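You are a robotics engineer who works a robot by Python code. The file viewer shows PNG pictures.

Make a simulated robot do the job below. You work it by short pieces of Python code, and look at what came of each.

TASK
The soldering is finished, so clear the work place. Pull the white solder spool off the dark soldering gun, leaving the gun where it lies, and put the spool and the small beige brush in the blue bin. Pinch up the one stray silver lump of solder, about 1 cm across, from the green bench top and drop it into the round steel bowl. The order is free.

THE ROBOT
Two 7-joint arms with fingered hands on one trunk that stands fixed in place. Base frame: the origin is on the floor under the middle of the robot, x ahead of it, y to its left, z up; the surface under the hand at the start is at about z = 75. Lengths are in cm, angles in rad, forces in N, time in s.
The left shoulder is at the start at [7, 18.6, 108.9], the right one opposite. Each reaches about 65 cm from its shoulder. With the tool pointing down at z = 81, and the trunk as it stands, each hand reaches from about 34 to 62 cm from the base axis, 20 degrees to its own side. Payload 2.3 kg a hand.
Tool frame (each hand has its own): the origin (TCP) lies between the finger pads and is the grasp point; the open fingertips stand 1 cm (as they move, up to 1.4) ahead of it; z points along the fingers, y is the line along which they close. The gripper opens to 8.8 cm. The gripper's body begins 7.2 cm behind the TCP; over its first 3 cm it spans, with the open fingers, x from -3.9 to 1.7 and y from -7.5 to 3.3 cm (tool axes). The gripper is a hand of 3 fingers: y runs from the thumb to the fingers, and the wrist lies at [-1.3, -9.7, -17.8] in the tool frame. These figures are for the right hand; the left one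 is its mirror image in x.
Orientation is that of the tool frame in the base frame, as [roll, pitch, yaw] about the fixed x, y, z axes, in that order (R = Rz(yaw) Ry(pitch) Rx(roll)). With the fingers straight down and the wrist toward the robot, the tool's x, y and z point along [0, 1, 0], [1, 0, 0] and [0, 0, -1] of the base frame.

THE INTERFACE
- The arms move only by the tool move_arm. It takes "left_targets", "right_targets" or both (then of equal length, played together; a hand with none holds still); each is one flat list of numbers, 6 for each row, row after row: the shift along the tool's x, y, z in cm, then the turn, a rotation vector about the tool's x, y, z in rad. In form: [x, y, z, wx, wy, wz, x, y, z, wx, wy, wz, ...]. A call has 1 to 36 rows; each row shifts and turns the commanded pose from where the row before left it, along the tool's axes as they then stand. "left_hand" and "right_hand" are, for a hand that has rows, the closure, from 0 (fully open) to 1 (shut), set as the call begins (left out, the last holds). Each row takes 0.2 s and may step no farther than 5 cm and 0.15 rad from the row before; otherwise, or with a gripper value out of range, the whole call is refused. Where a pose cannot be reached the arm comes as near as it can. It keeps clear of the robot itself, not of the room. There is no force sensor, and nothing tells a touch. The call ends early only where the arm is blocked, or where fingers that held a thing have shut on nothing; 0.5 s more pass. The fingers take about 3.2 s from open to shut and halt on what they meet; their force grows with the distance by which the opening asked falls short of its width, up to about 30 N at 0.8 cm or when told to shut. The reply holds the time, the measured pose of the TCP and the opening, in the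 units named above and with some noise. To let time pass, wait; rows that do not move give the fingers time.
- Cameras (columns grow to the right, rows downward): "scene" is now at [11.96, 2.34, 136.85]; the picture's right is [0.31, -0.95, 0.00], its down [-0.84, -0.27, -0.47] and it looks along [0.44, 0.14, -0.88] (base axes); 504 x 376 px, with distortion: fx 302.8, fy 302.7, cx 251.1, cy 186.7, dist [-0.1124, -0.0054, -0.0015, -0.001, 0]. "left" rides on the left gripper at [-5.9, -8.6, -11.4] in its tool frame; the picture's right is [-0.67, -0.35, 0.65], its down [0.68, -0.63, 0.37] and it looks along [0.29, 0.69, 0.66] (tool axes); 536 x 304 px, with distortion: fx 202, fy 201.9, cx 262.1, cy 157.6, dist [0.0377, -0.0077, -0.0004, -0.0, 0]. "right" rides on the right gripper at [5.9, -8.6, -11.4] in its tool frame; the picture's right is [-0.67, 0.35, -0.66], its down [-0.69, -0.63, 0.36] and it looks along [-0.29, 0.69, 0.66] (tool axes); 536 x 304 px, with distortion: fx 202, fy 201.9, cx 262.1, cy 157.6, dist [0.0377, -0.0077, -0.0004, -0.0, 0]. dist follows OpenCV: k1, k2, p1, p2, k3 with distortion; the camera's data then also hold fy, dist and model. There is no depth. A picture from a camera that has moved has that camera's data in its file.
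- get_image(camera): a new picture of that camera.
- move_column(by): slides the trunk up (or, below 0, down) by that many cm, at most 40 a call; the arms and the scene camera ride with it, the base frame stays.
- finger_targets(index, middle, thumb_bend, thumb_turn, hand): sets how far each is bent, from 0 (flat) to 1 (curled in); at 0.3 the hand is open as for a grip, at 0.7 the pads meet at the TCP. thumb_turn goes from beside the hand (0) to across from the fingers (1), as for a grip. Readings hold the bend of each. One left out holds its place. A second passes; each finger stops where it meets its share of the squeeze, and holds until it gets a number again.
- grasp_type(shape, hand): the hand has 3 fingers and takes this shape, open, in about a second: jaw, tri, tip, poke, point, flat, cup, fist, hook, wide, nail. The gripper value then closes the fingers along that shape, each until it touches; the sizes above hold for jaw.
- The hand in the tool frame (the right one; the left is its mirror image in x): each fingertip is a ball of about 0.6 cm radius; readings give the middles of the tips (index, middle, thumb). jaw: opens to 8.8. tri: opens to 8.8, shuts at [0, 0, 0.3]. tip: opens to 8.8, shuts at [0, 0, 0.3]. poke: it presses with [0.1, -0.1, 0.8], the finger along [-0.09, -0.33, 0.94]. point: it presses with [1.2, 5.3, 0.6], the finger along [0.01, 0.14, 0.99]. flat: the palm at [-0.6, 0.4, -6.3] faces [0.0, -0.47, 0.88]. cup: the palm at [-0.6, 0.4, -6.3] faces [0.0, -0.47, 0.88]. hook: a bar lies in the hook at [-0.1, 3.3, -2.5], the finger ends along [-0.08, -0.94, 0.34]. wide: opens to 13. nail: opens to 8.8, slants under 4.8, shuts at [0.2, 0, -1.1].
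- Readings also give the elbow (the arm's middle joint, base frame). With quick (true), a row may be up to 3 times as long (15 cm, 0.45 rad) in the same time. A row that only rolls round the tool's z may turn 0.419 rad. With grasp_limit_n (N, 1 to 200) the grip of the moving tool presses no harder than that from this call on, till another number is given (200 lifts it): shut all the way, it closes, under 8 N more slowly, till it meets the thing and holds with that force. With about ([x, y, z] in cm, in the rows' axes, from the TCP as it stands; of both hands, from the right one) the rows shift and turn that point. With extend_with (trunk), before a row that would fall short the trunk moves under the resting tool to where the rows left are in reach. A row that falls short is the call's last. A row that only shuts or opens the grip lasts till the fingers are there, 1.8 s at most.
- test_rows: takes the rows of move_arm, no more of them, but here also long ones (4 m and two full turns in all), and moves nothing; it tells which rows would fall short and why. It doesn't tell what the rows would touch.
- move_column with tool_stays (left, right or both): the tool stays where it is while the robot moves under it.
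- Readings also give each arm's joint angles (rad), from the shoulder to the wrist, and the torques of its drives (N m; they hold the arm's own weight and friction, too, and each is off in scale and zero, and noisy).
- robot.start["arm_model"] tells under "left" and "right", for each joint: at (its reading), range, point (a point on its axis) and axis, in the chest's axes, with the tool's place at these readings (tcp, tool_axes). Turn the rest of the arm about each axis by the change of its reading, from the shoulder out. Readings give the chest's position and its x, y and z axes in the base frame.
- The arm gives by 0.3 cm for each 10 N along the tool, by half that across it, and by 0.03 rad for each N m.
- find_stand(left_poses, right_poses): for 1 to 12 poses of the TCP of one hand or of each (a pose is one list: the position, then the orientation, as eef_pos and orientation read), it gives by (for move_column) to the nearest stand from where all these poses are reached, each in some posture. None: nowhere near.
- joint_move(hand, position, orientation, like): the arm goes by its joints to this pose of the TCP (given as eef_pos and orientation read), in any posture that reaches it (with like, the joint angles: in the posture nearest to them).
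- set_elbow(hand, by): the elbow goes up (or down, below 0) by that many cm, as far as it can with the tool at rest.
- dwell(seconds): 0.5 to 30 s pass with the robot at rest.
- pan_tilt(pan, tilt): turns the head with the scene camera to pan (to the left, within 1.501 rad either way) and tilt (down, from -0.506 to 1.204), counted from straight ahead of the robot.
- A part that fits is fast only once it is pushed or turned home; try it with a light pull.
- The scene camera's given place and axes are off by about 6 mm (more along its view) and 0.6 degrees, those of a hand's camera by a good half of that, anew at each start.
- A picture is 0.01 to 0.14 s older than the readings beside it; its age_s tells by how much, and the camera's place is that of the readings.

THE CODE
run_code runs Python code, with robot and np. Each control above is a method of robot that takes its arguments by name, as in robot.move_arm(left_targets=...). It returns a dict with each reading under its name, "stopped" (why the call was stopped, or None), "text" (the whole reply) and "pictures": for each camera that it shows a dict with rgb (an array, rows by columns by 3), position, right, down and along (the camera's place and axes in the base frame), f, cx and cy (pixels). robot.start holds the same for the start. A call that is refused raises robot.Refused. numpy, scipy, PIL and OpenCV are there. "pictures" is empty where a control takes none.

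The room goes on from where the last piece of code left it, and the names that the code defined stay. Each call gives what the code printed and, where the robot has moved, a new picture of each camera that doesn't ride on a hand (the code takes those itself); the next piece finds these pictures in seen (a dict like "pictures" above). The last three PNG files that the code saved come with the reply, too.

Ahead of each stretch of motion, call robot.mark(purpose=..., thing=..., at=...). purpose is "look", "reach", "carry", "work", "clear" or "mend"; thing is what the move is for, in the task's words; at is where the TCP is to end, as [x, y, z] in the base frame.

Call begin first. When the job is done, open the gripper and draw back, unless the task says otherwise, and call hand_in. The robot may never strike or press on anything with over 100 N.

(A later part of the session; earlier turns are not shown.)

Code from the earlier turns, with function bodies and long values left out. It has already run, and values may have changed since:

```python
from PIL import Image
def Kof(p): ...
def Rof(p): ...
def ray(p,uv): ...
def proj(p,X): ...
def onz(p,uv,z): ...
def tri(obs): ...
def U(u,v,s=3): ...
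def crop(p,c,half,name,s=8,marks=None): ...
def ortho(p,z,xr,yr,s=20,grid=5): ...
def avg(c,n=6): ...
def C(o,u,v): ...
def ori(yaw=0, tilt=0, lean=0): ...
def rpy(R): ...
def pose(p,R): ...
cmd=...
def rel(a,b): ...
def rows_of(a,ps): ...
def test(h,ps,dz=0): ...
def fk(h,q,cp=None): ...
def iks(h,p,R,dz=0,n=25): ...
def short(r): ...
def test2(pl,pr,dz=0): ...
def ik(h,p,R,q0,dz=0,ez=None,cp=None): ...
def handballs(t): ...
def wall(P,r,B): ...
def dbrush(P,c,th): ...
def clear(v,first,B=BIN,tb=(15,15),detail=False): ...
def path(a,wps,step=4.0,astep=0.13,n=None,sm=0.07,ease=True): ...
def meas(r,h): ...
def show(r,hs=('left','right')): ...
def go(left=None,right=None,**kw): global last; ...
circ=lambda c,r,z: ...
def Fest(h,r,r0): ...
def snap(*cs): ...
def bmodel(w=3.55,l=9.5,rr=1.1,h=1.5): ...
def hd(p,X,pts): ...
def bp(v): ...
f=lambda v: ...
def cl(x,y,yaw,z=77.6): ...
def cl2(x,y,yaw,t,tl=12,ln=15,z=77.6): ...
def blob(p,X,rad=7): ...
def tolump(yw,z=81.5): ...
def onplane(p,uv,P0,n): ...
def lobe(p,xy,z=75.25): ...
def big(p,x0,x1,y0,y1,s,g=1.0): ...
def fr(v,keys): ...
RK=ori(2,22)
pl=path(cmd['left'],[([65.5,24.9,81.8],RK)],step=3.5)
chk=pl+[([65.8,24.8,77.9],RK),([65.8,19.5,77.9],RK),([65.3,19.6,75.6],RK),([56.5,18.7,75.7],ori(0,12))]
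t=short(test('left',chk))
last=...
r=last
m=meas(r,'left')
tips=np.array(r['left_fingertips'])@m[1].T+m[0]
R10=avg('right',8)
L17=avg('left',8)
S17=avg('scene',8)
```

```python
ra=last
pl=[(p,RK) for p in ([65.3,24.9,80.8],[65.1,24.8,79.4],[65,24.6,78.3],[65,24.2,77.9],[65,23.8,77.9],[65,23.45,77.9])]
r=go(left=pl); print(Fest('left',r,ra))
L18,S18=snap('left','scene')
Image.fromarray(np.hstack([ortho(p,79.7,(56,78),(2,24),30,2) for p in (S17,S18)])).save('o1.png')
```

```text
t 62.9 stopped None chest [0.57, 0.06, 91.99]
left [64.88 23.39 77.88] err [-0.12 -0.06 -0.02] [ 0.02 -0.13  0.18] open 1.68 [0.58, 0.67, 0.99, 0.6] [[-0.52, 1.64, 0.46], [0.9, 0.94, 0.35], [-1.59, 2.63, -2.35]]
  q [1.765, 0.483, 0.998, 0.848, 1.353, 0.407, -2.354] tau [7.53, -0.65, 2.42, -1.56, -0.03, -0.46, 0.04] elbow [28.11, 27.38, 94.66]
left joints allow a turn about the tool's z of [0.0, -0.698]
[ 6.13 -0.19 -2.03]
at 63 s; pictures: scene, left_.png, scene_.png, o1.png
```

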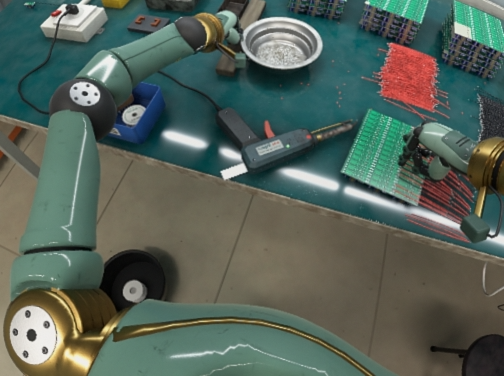

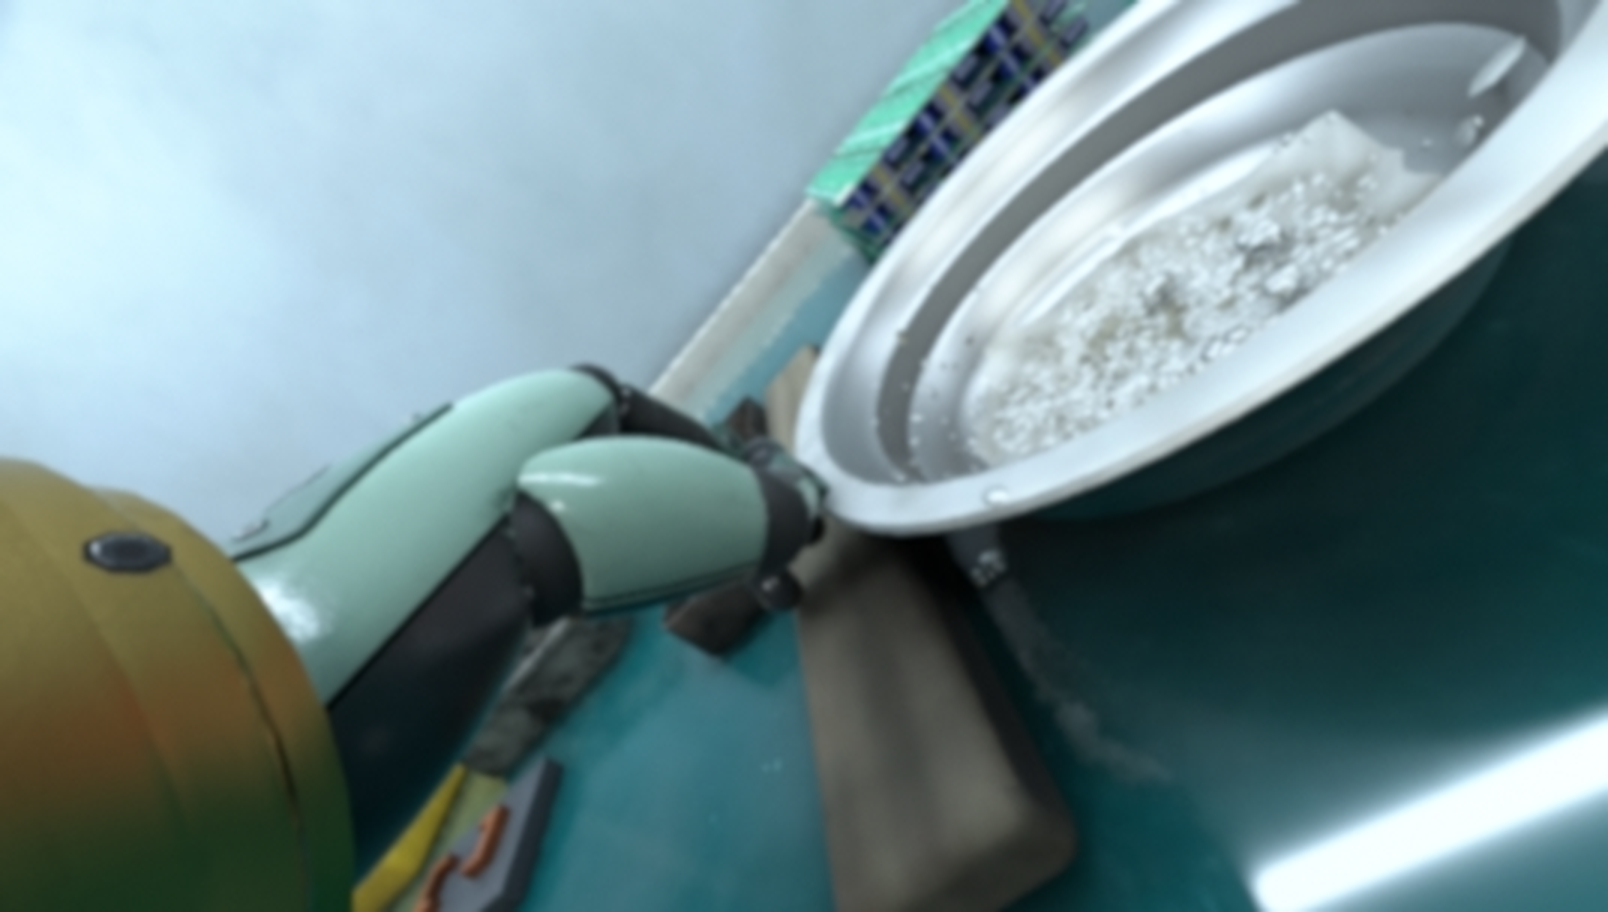

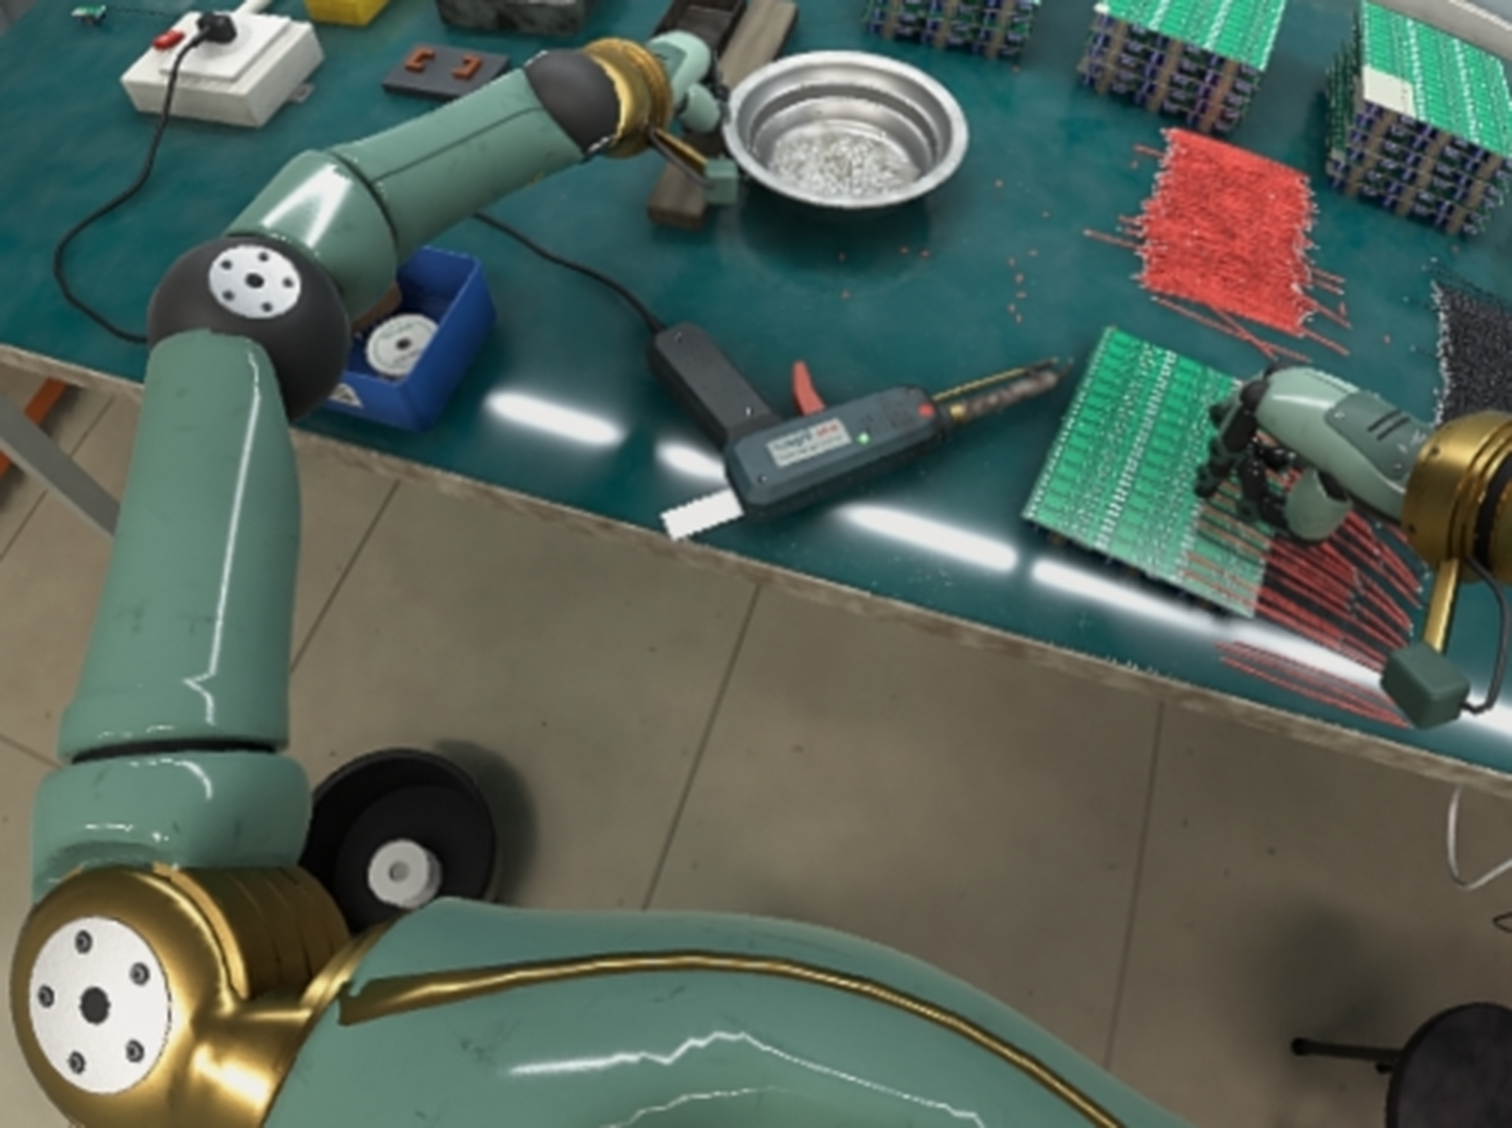

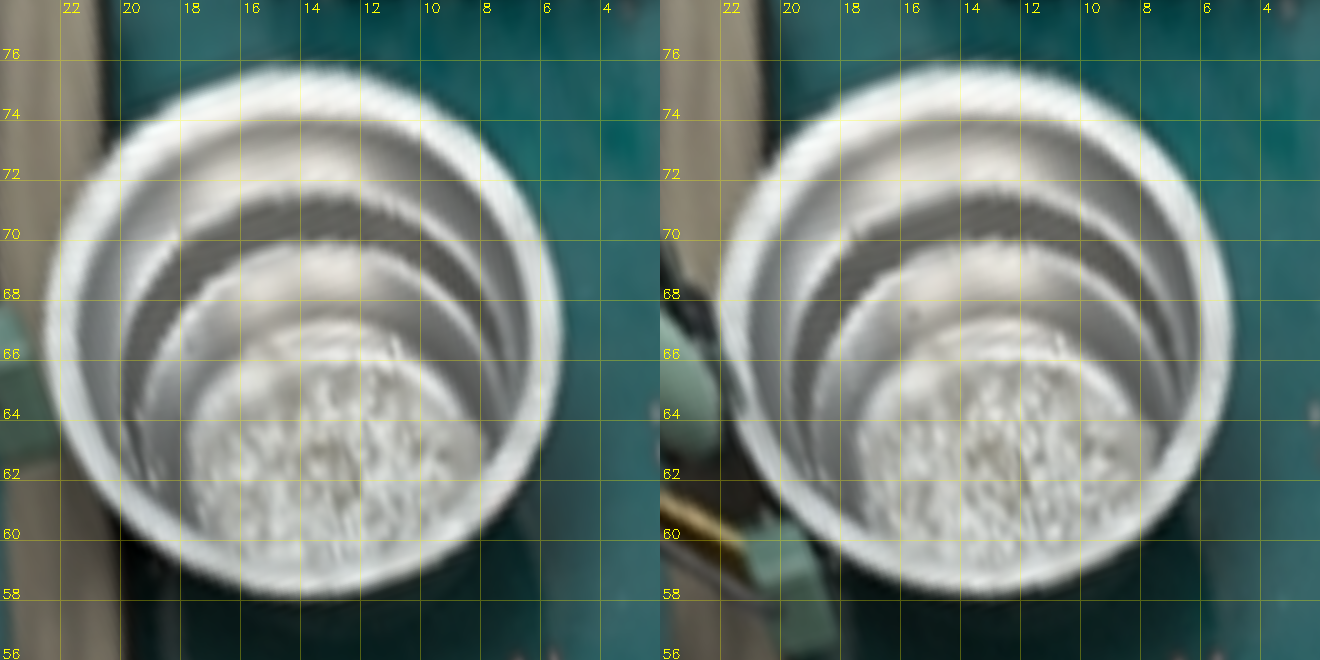

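```python
print(onz(L18,U(986,566),75.15))
ra=last
pl=[([65,y,77.9],RK) for y in (23.0,22.3,21.5,20.7,19.9,19.2,18.8,18.6)]
r=go(left=pl)
L19,S19=snap('left','scene')
Image.fromarray(np.hstack([ortho(p,79.7,(56,78),(-2,24),25,2) for p in (S17,S19)])).save('o1.png')
a=np.hstack([ortho(p,75.1,(57,69),(15,25),60,1) for p in (L18,L19)]); Image.fromarray(((a/255.)**.6*255).astype('u1')).save('o2.png')
Image.open('left_.png').save('l.png')
```

```text
[64.53 20.11 75.15]
t 65.0 stopped None chest [0.61, 0.01, 91.99]
left [64.72 18.51 78.  ] err [-0.28 -0.09  0.1 ] [ 0.02 -0.06  0.14] open 3.13 [0.69, 0.67, 1.0, 0.35] [[-0.64, 0.75, 0.31], [0.9, 0.94, 0.35], [-1.58, 3.32, -3.51]]
  q [1.792, 0.379, 0.962, 0.906, 1.183, 0.476, -2.082] tau [7.95, -0.19, 2.42, -1.18, -0.08, -0.46, 0.06] elbow [28.47, 25.32, 95.75]
left joints allow a turn about the tool's z of [0.0, -0.698]
at 65 s; pictures: scene, o1.png, o2.png, l.png
```

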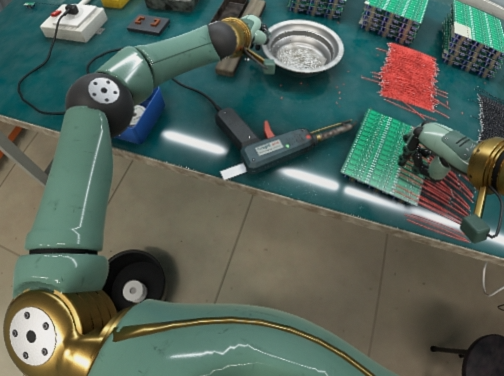

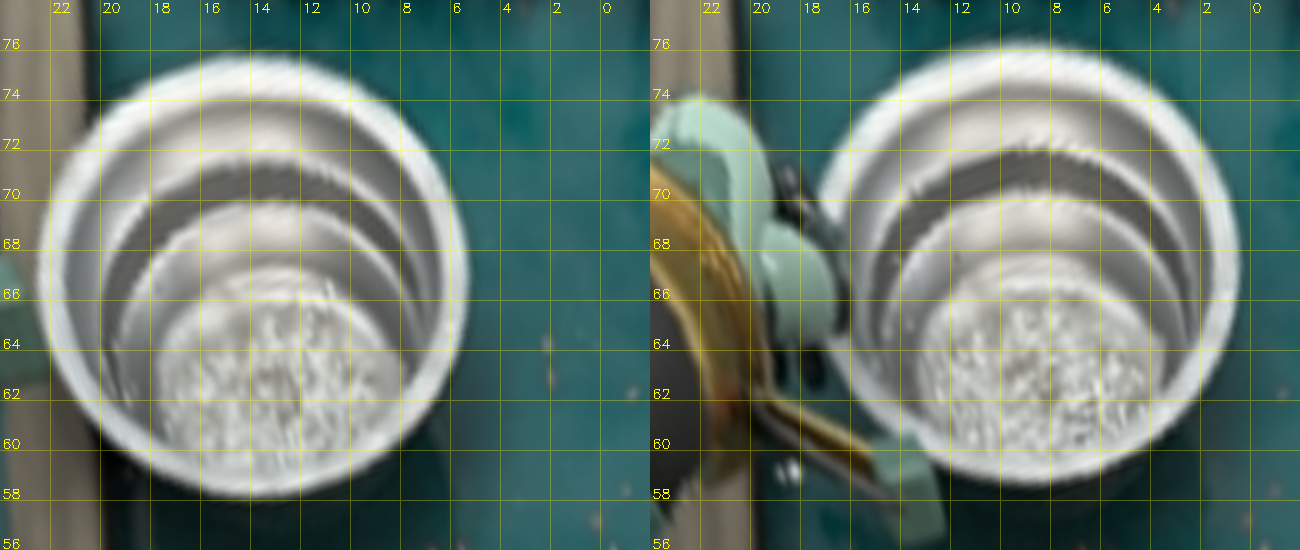

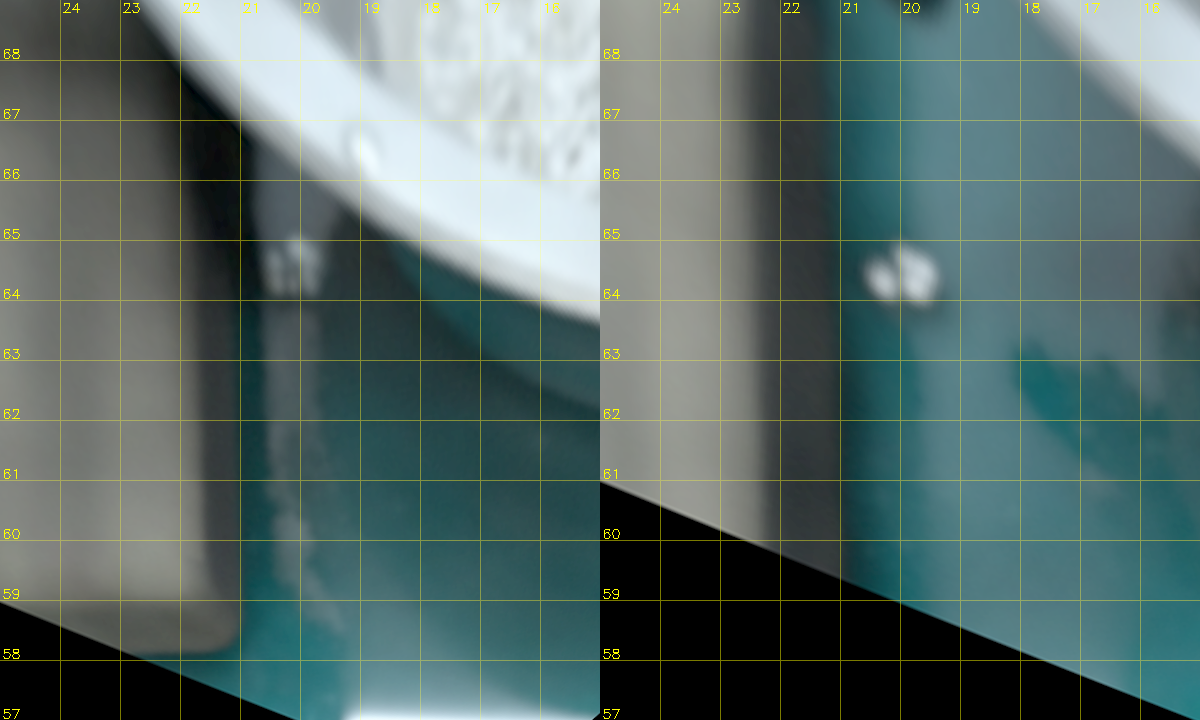

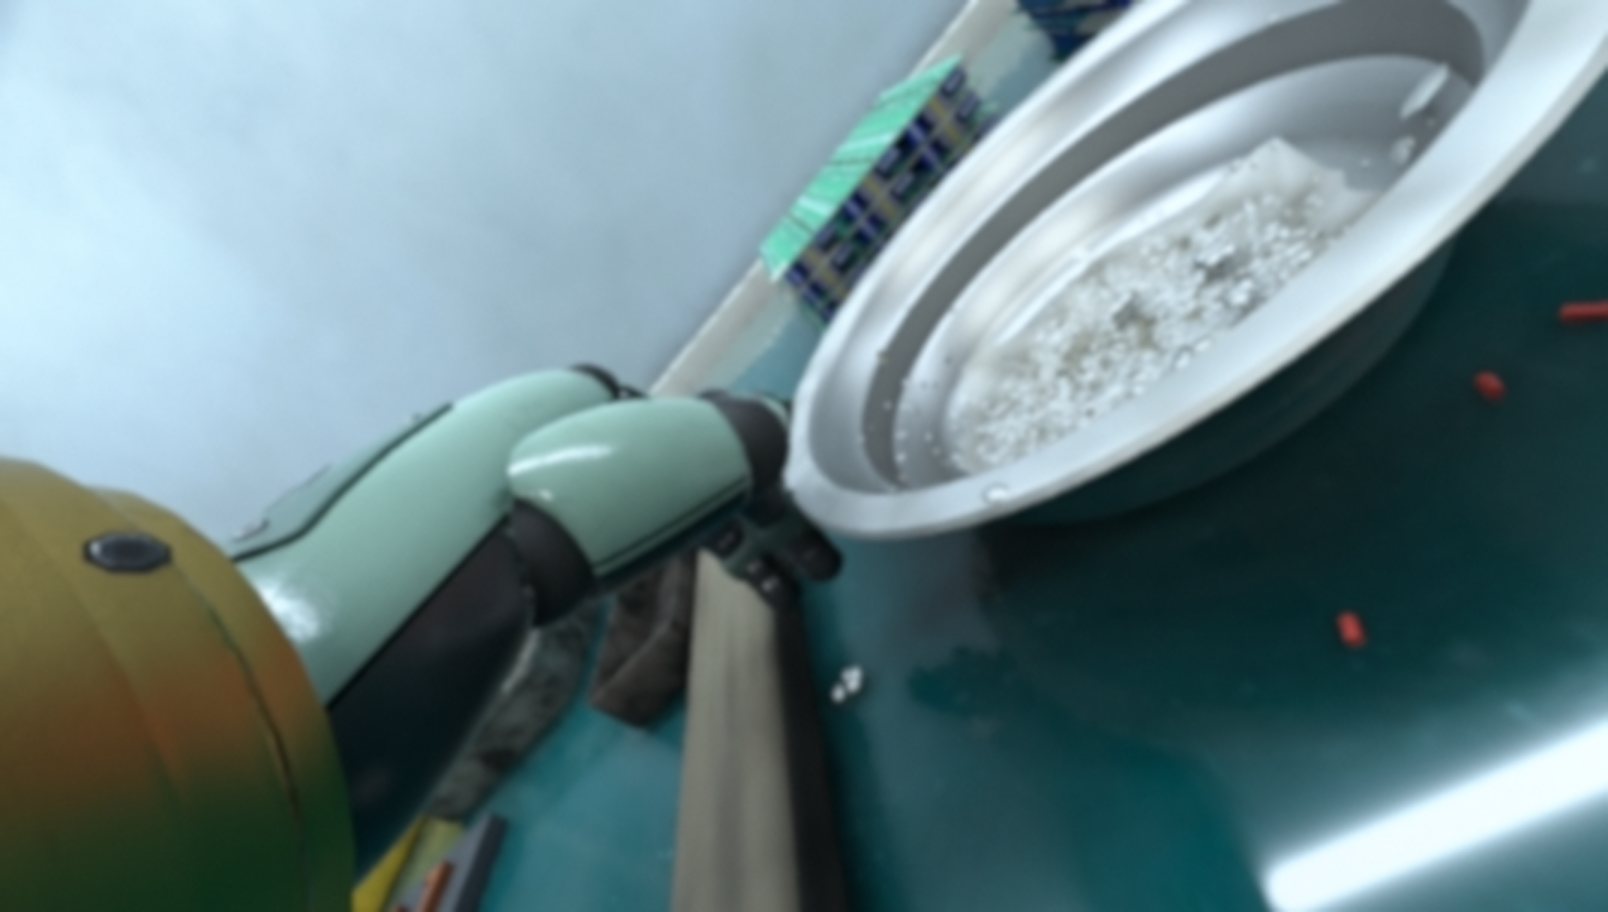

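```python
S19=avg('scene',8);R19=avg('right',8);L19=avg('left',8); m=meas(last,'left')
Image.fromarray(big(S19,240,285,15,60,20,.7)).save('s.png'); Image.fromarray(big(R19,235,295,40,100,15,.7)).save('r.png');Image.fromarray(big(L19,200,290,115,205,10,.7)).save('l.png')
tips=np.array(last['left_fingertips'])@m[1].T+m[0]
print((proj(S19,tips)-[240,15])*20,(proj(R19,tips)-[235,40])*15,(proj(L19,tips)-[200,115])*10)
```

```text
[[375.06 641.98]
 [241.32 603.04]
 [497.29 230.41]] [[340.96 672.35]
 [314.4  605.76]
 [610.81 538.95]] [[720.15 690.  ]
 [583.41 798.12]
 [346.34 204.17]]
at 65 s; pictures: s.png, r.png, l.png
```

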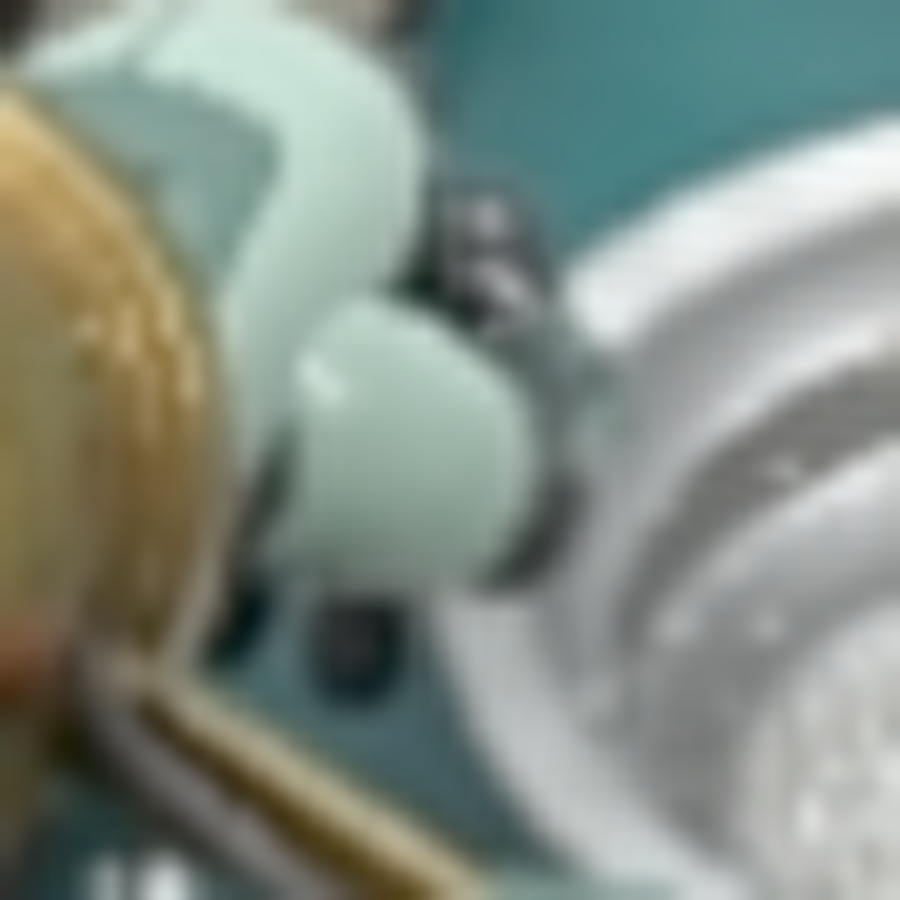

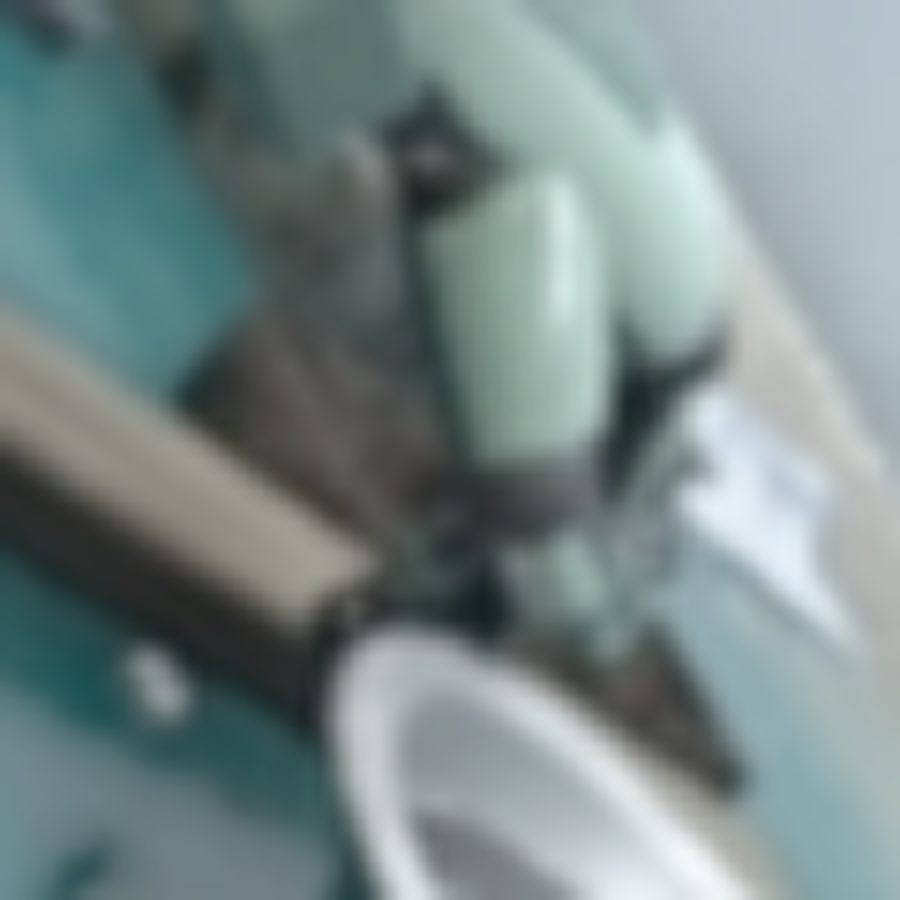

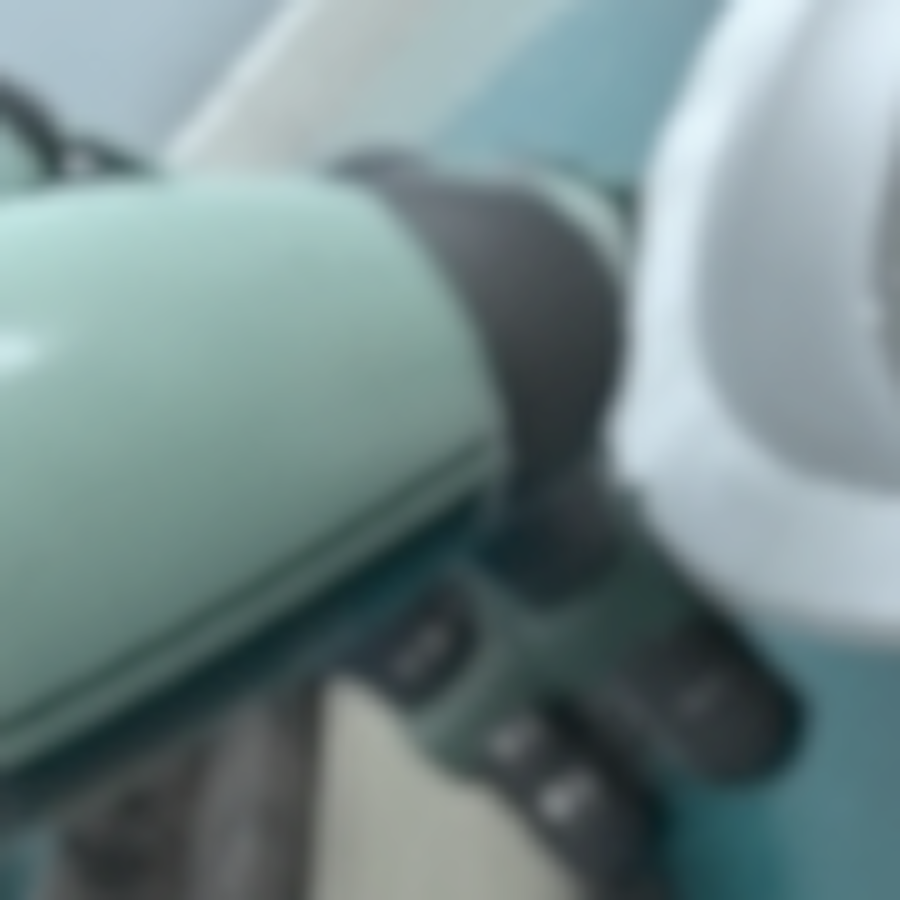

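```python
os_=(240,15,20);or_=(235,40,15);ol_=(200,115,10)
mcp=tri([(S19,C(os_,490,490)),(R19,C(or_,525,500)),(L19,C(ol_,480,320))]); ip=tri([(S19,C(os_,570,400)),(R19,C(or_,585,625))])
for X in (mcp,ip): print(X,(X[0]-m[0])@m[1])
print('index',onplane(L19,C(ol_,735,715),m[0]+m[1]@[0,0,.35],m[1][:,2])@m[1]-m[0]@m[1],'middle',onplane(L19,C(ol_,600,835),m[0]+m[1]@[0,0,.35],m[1][:,2])@m[1]-m[0]@m[1])
```

```text
(array([63.12, 15.92, 82.29]), [0.26, 0.26, 0.11]) [-2.54  0.04 -4.61]
(array([65.91, 15.95, 81.47]), [0.22, 0.22]) [-2.6   2.33 -2.81]
index [-0.62  0.57  0.35] middle [0.92 0.62 0.35]
at 65 s; pictures: none, as the robot has not moved
```

```python
robot.mark(purpose='mend',thing='stray silver lump of solder (draw it out onto the open bench)',at=[56,18.6,75.6])
r=go(left=[([65.2,19.3,77.9],RK)])
r=robot.grasp_type(shape='poke',hand='left'); last=r; show(r,['left'])
L20,R20=snap('left','right')
```

```text
t 65.8 stopped None chest [0.53, -0.03, 91.93]
left [64.95 19.13 77.96] err [-0.25 -0.17  0.06] [ 0.02 -0.1   0.25] open 3.19 [0.66, 0.67, 1.0, 0.35] [[-0.52, 1.0, 0.37], [0.9, 0.94, 0.35], [-1.52, 3.31, -3.48]]
  q [1.784, 0.386, 0.967, 0.874, 1.229, 0.459, -2.143] tau [8.51, 0.18, 2.02, -1.2, -0.21, -0.28, 0.11] elbow [28.71, 25.32, 95.27]
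left joints allow a turn about the tool's z of [0.0, -0.698]
t 67.4 stopped None chest [0.52, -0.04, 91.93]
left [64.95 19.13 77.98] err [-0.25 -0.17  0.08] [ 0.02 -0.1   0.25] open 0.0 [0.7, 0.9, 1.0, 0.89] [[-0.25, 0.2, 0.27], [0.79, -0.24, -3.46], [-1.22, 0.18, -3.25]]
  q [1.784, 0.386, 0.965, 0.874, 1.227, 0.459, -2.142] tau [8.14, 0.04, 2.12, -1.46, -0.12, -0.25, 0.04] elbow [28.71, 25.32, 95.27]
at 67 s; pictures: scene, left_.png, right_.png
```

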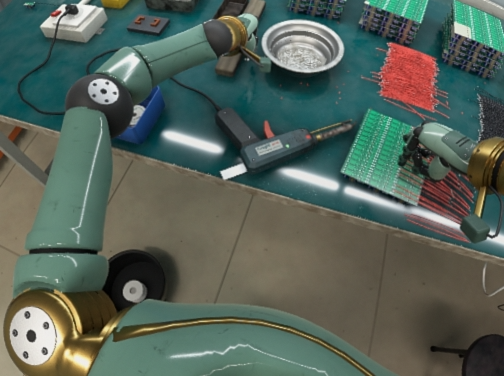

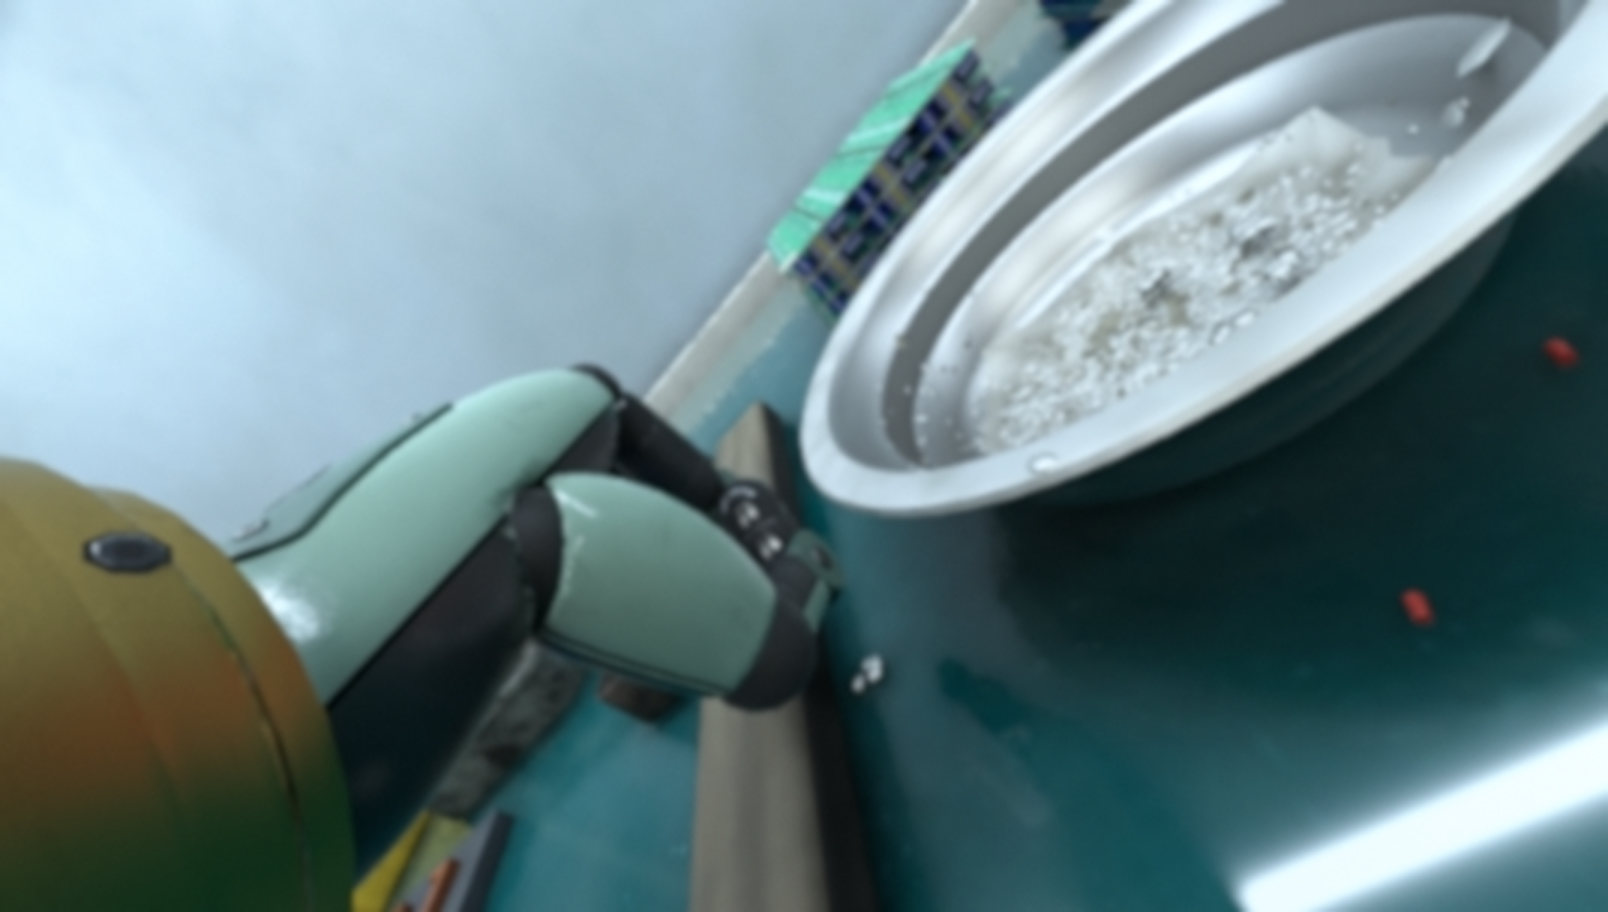

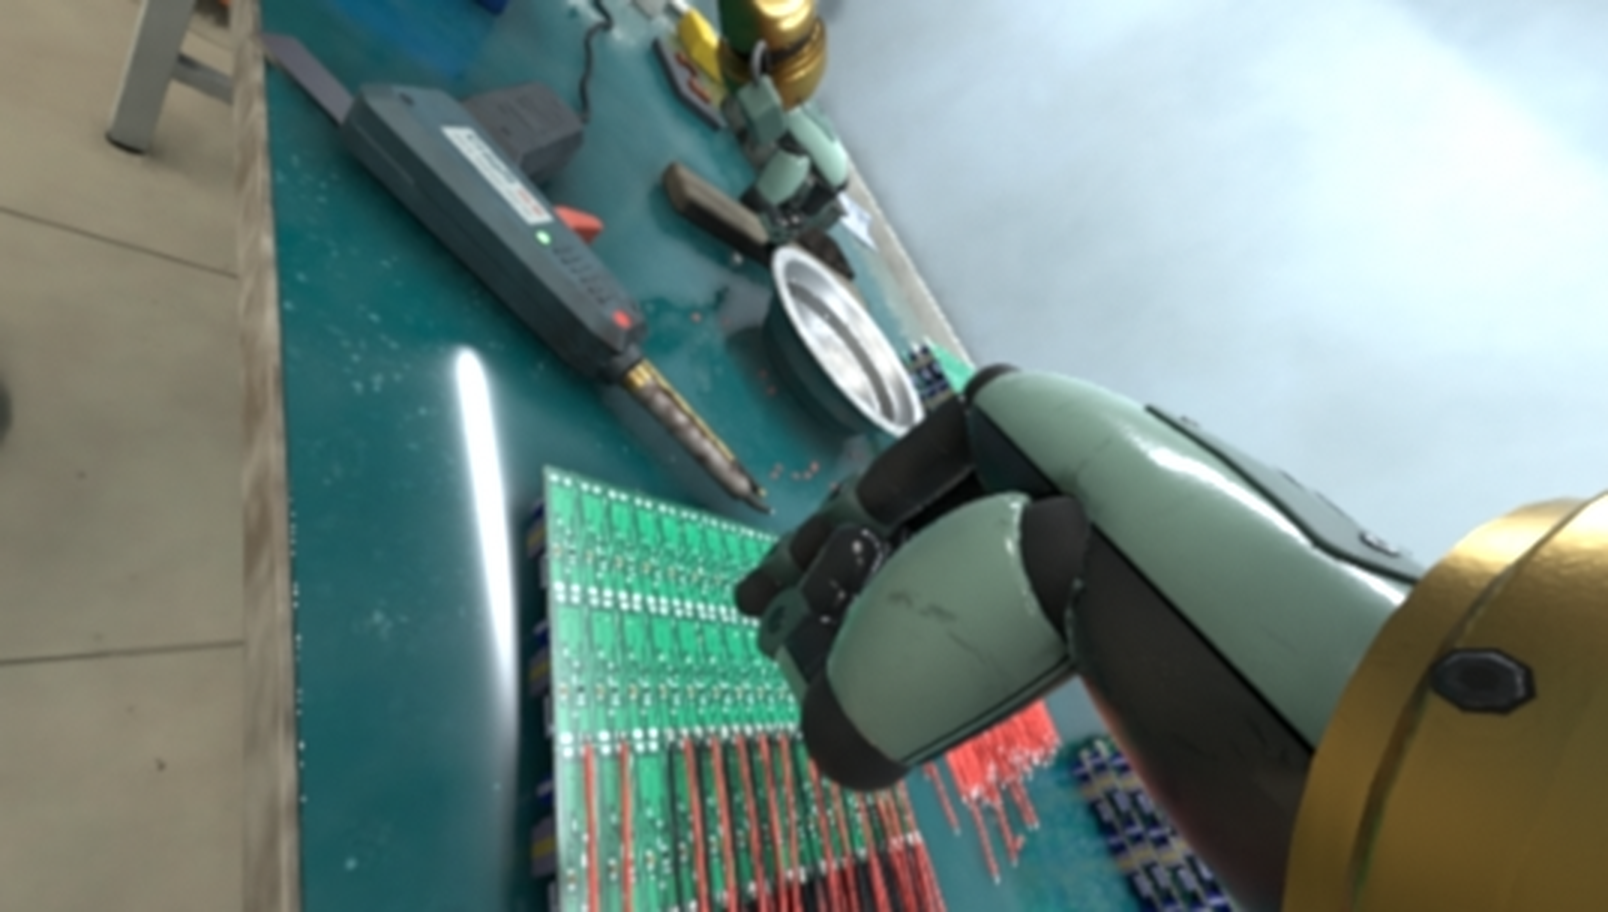

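```python
r=robot.finger_targets(index=0.69,middle=0.69,hand='left'); last=r; show(r,['left'])
L20,R20=snap('left','right'); L20=avg('left',6)
a=ortho(L20,75.1,(57,69),(15,25),60,1); Image.fromarray(((a/255.)**.6*255).astype('u1')).save('o2.png')
```

```text
t 68.7 stopped None chest [0.52, -0.04, 91.93]
left [64.95 19.13 77.97] err [-0.25 -0.17  0.07] [ 0.02 -0.06  0.14] open 2.28 [0.69, 0.78, 1.0, 1.0] [[-0.53, 0.7, 0.32], [0.85, -0.2, -1.27], [-0.55, -0.15, -3.4]]
  q [1.784, 0.386, 0.965, 0.874, 1.227, 0.459, -2.142] tau [8.02, -0.05, 2.07, -1.44, -0.15, -0.3, 0.07] elbow [28.71, 25.32, 95.27]
at 69 s; pictures: scene, left_.png, right_.png, o2.png
```

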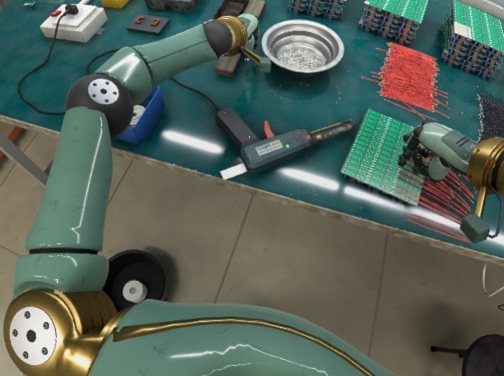

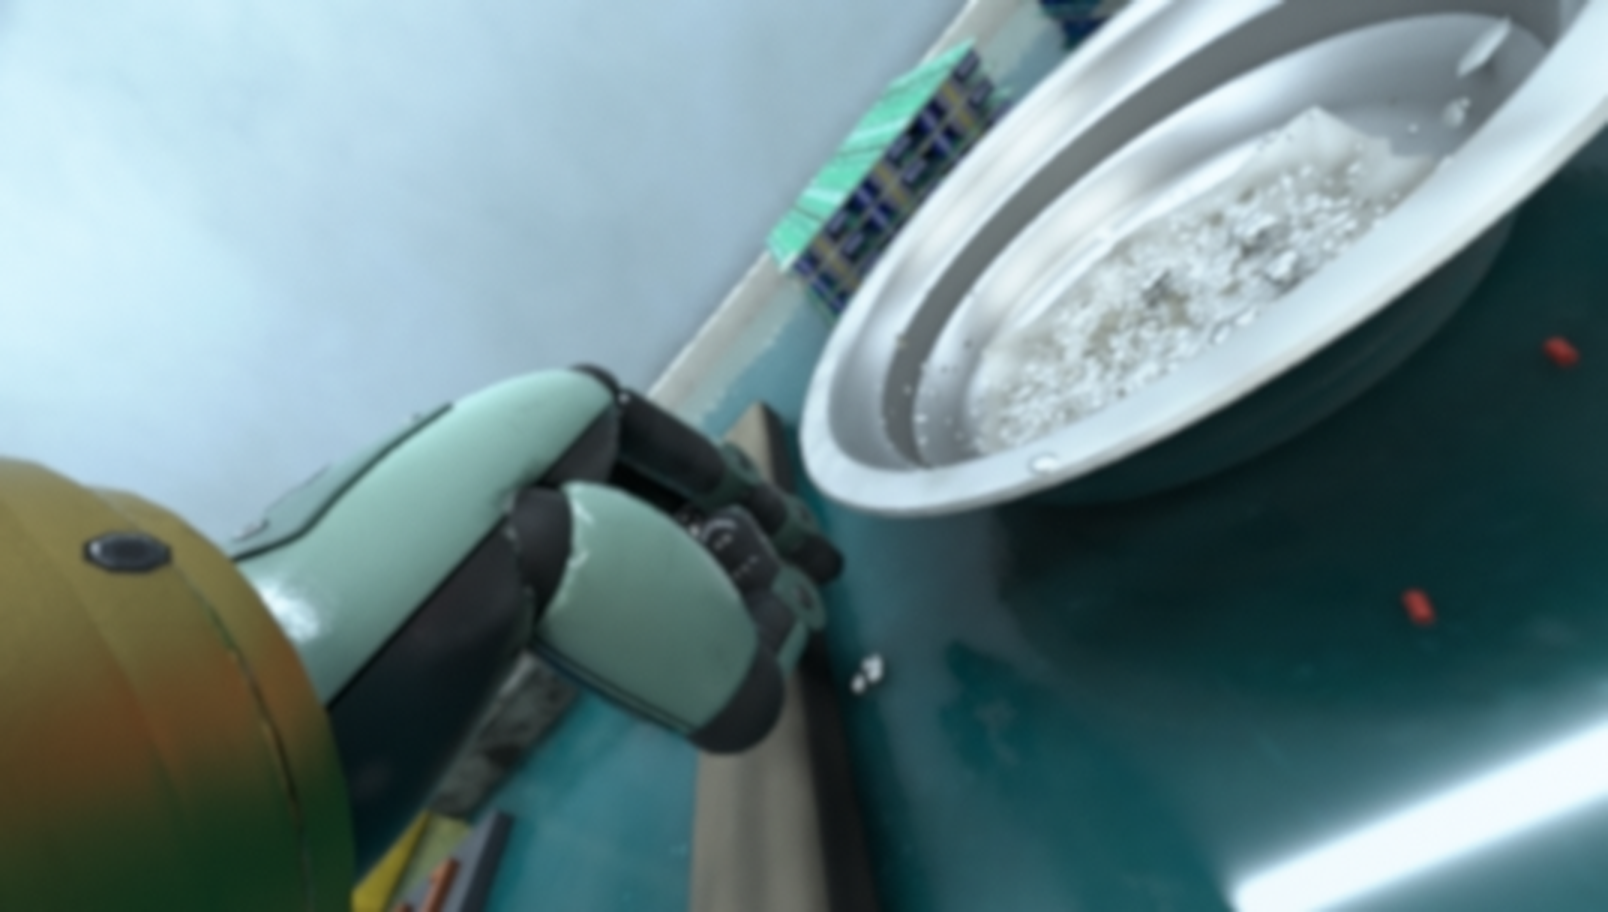

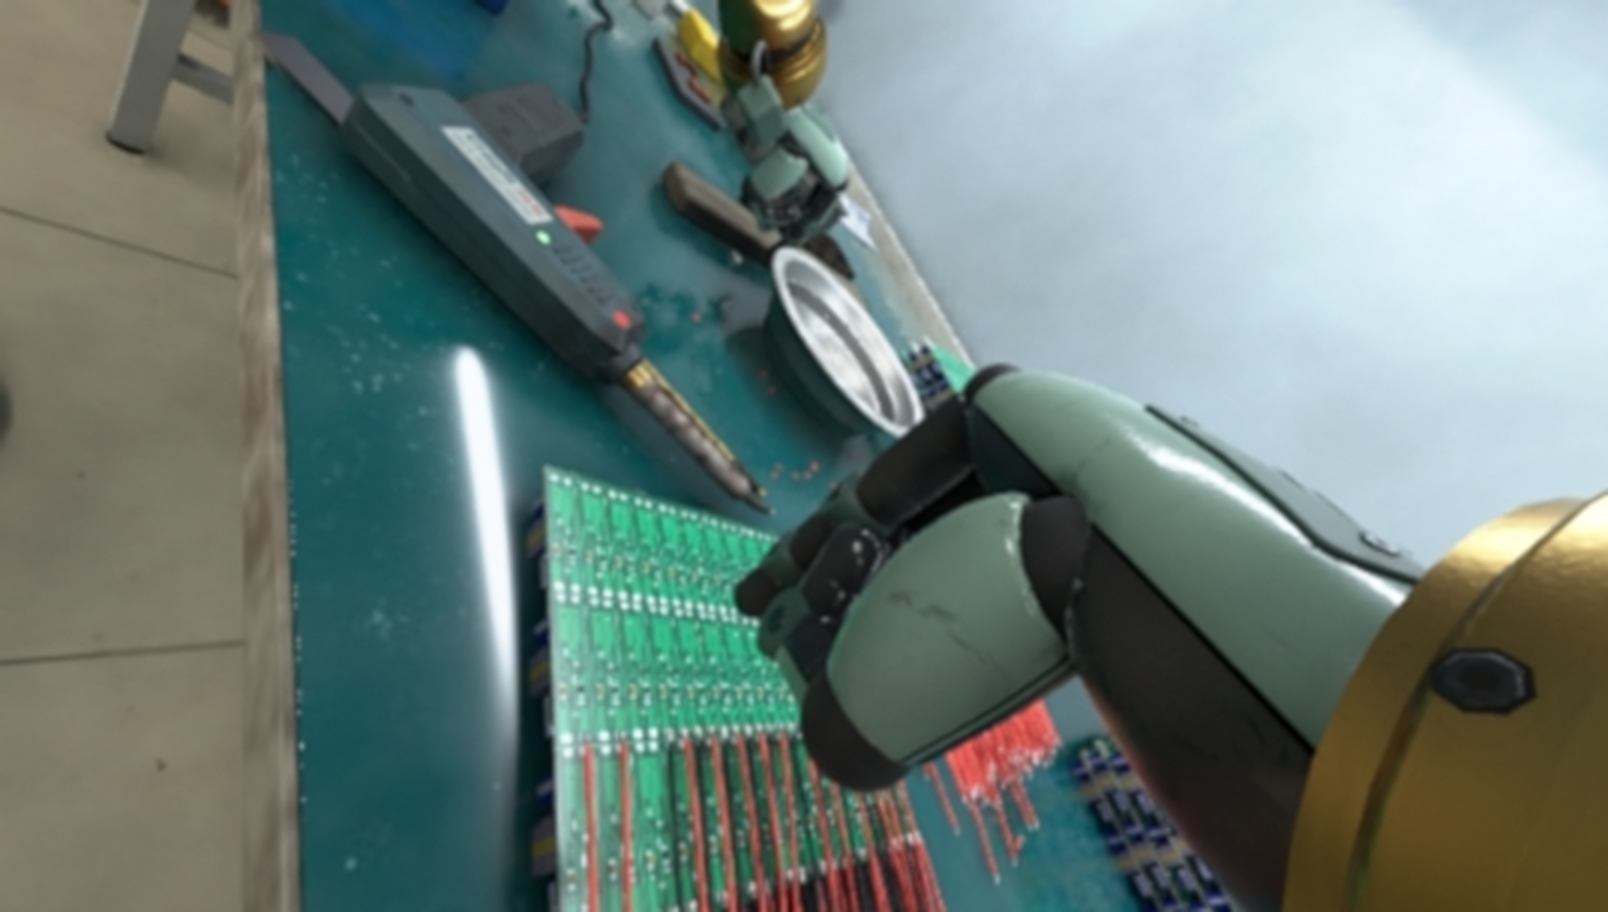

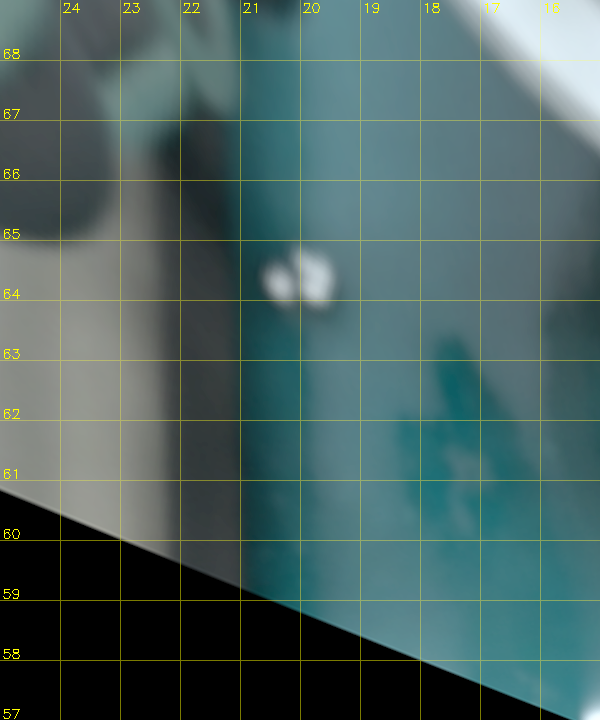

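```python
ra=last
r=go(left=[([65.4,19.5,77.3],RK),([65.4,19.55,76.6],RK),([65.4,19.55,76.0],RK),([65.4,19.55,75.65],RK)]); print(Fest('left',r,ra))
L21=avg('left',4); S21=avg('scene',4); R21=avg('right',4); m=meas(r,'left'); tips=np.array(r['left_fingertips'])@m[1].T+m[0]; print(tips)
Image.fromarray(big(L21,215,325,135,245,8,.6)).save('l.png');Image.fromarray(big(S21,230,285,15,70,16,.7)).save('s.png');Image.fromarray(big(R21,220,280,50,110,15,.7)).save('r.png')
print([fk('left',x['left_joint angles'],x['chest position'])[0] for x in (ra,r)])
```

```text
t 70.8 stopped None chest [0.46, -0.08, 91.98]
left [65.14 19.46 75.68] err [-0.26 -0.09  0.03] [ 0.02 -0.03  0.22] open 2.28 [0.69, 0.7, 1.0, 1.0] [[-0.53, 0.7, 0.32], [1.01, 0.73, 0.17], [-0.67, -0.07, -3.43]]
  q [1.717, 0.367, 0.953, 0.817, 1.197, 0.407, -2.115] tau [7.41, 1.04, 1.55, -1.42, -0.06, -0.01, 0.0] elbow [29.02, 24.86, 93.92]
left joints allow a turn about the tool's z of [0.0, -0.698]
[-3.36  1.68 -0.07]
[[65.93 18.95 75.64]
 [65.85 20.49 75.8 ]
 [63.81 18.75 78.83]]
[array([64.63, 19.03, 78.28]), array([64.81, 19.29, 75.91])]
at 71 s; pictures: scene, l.png, s.png, r.png
```

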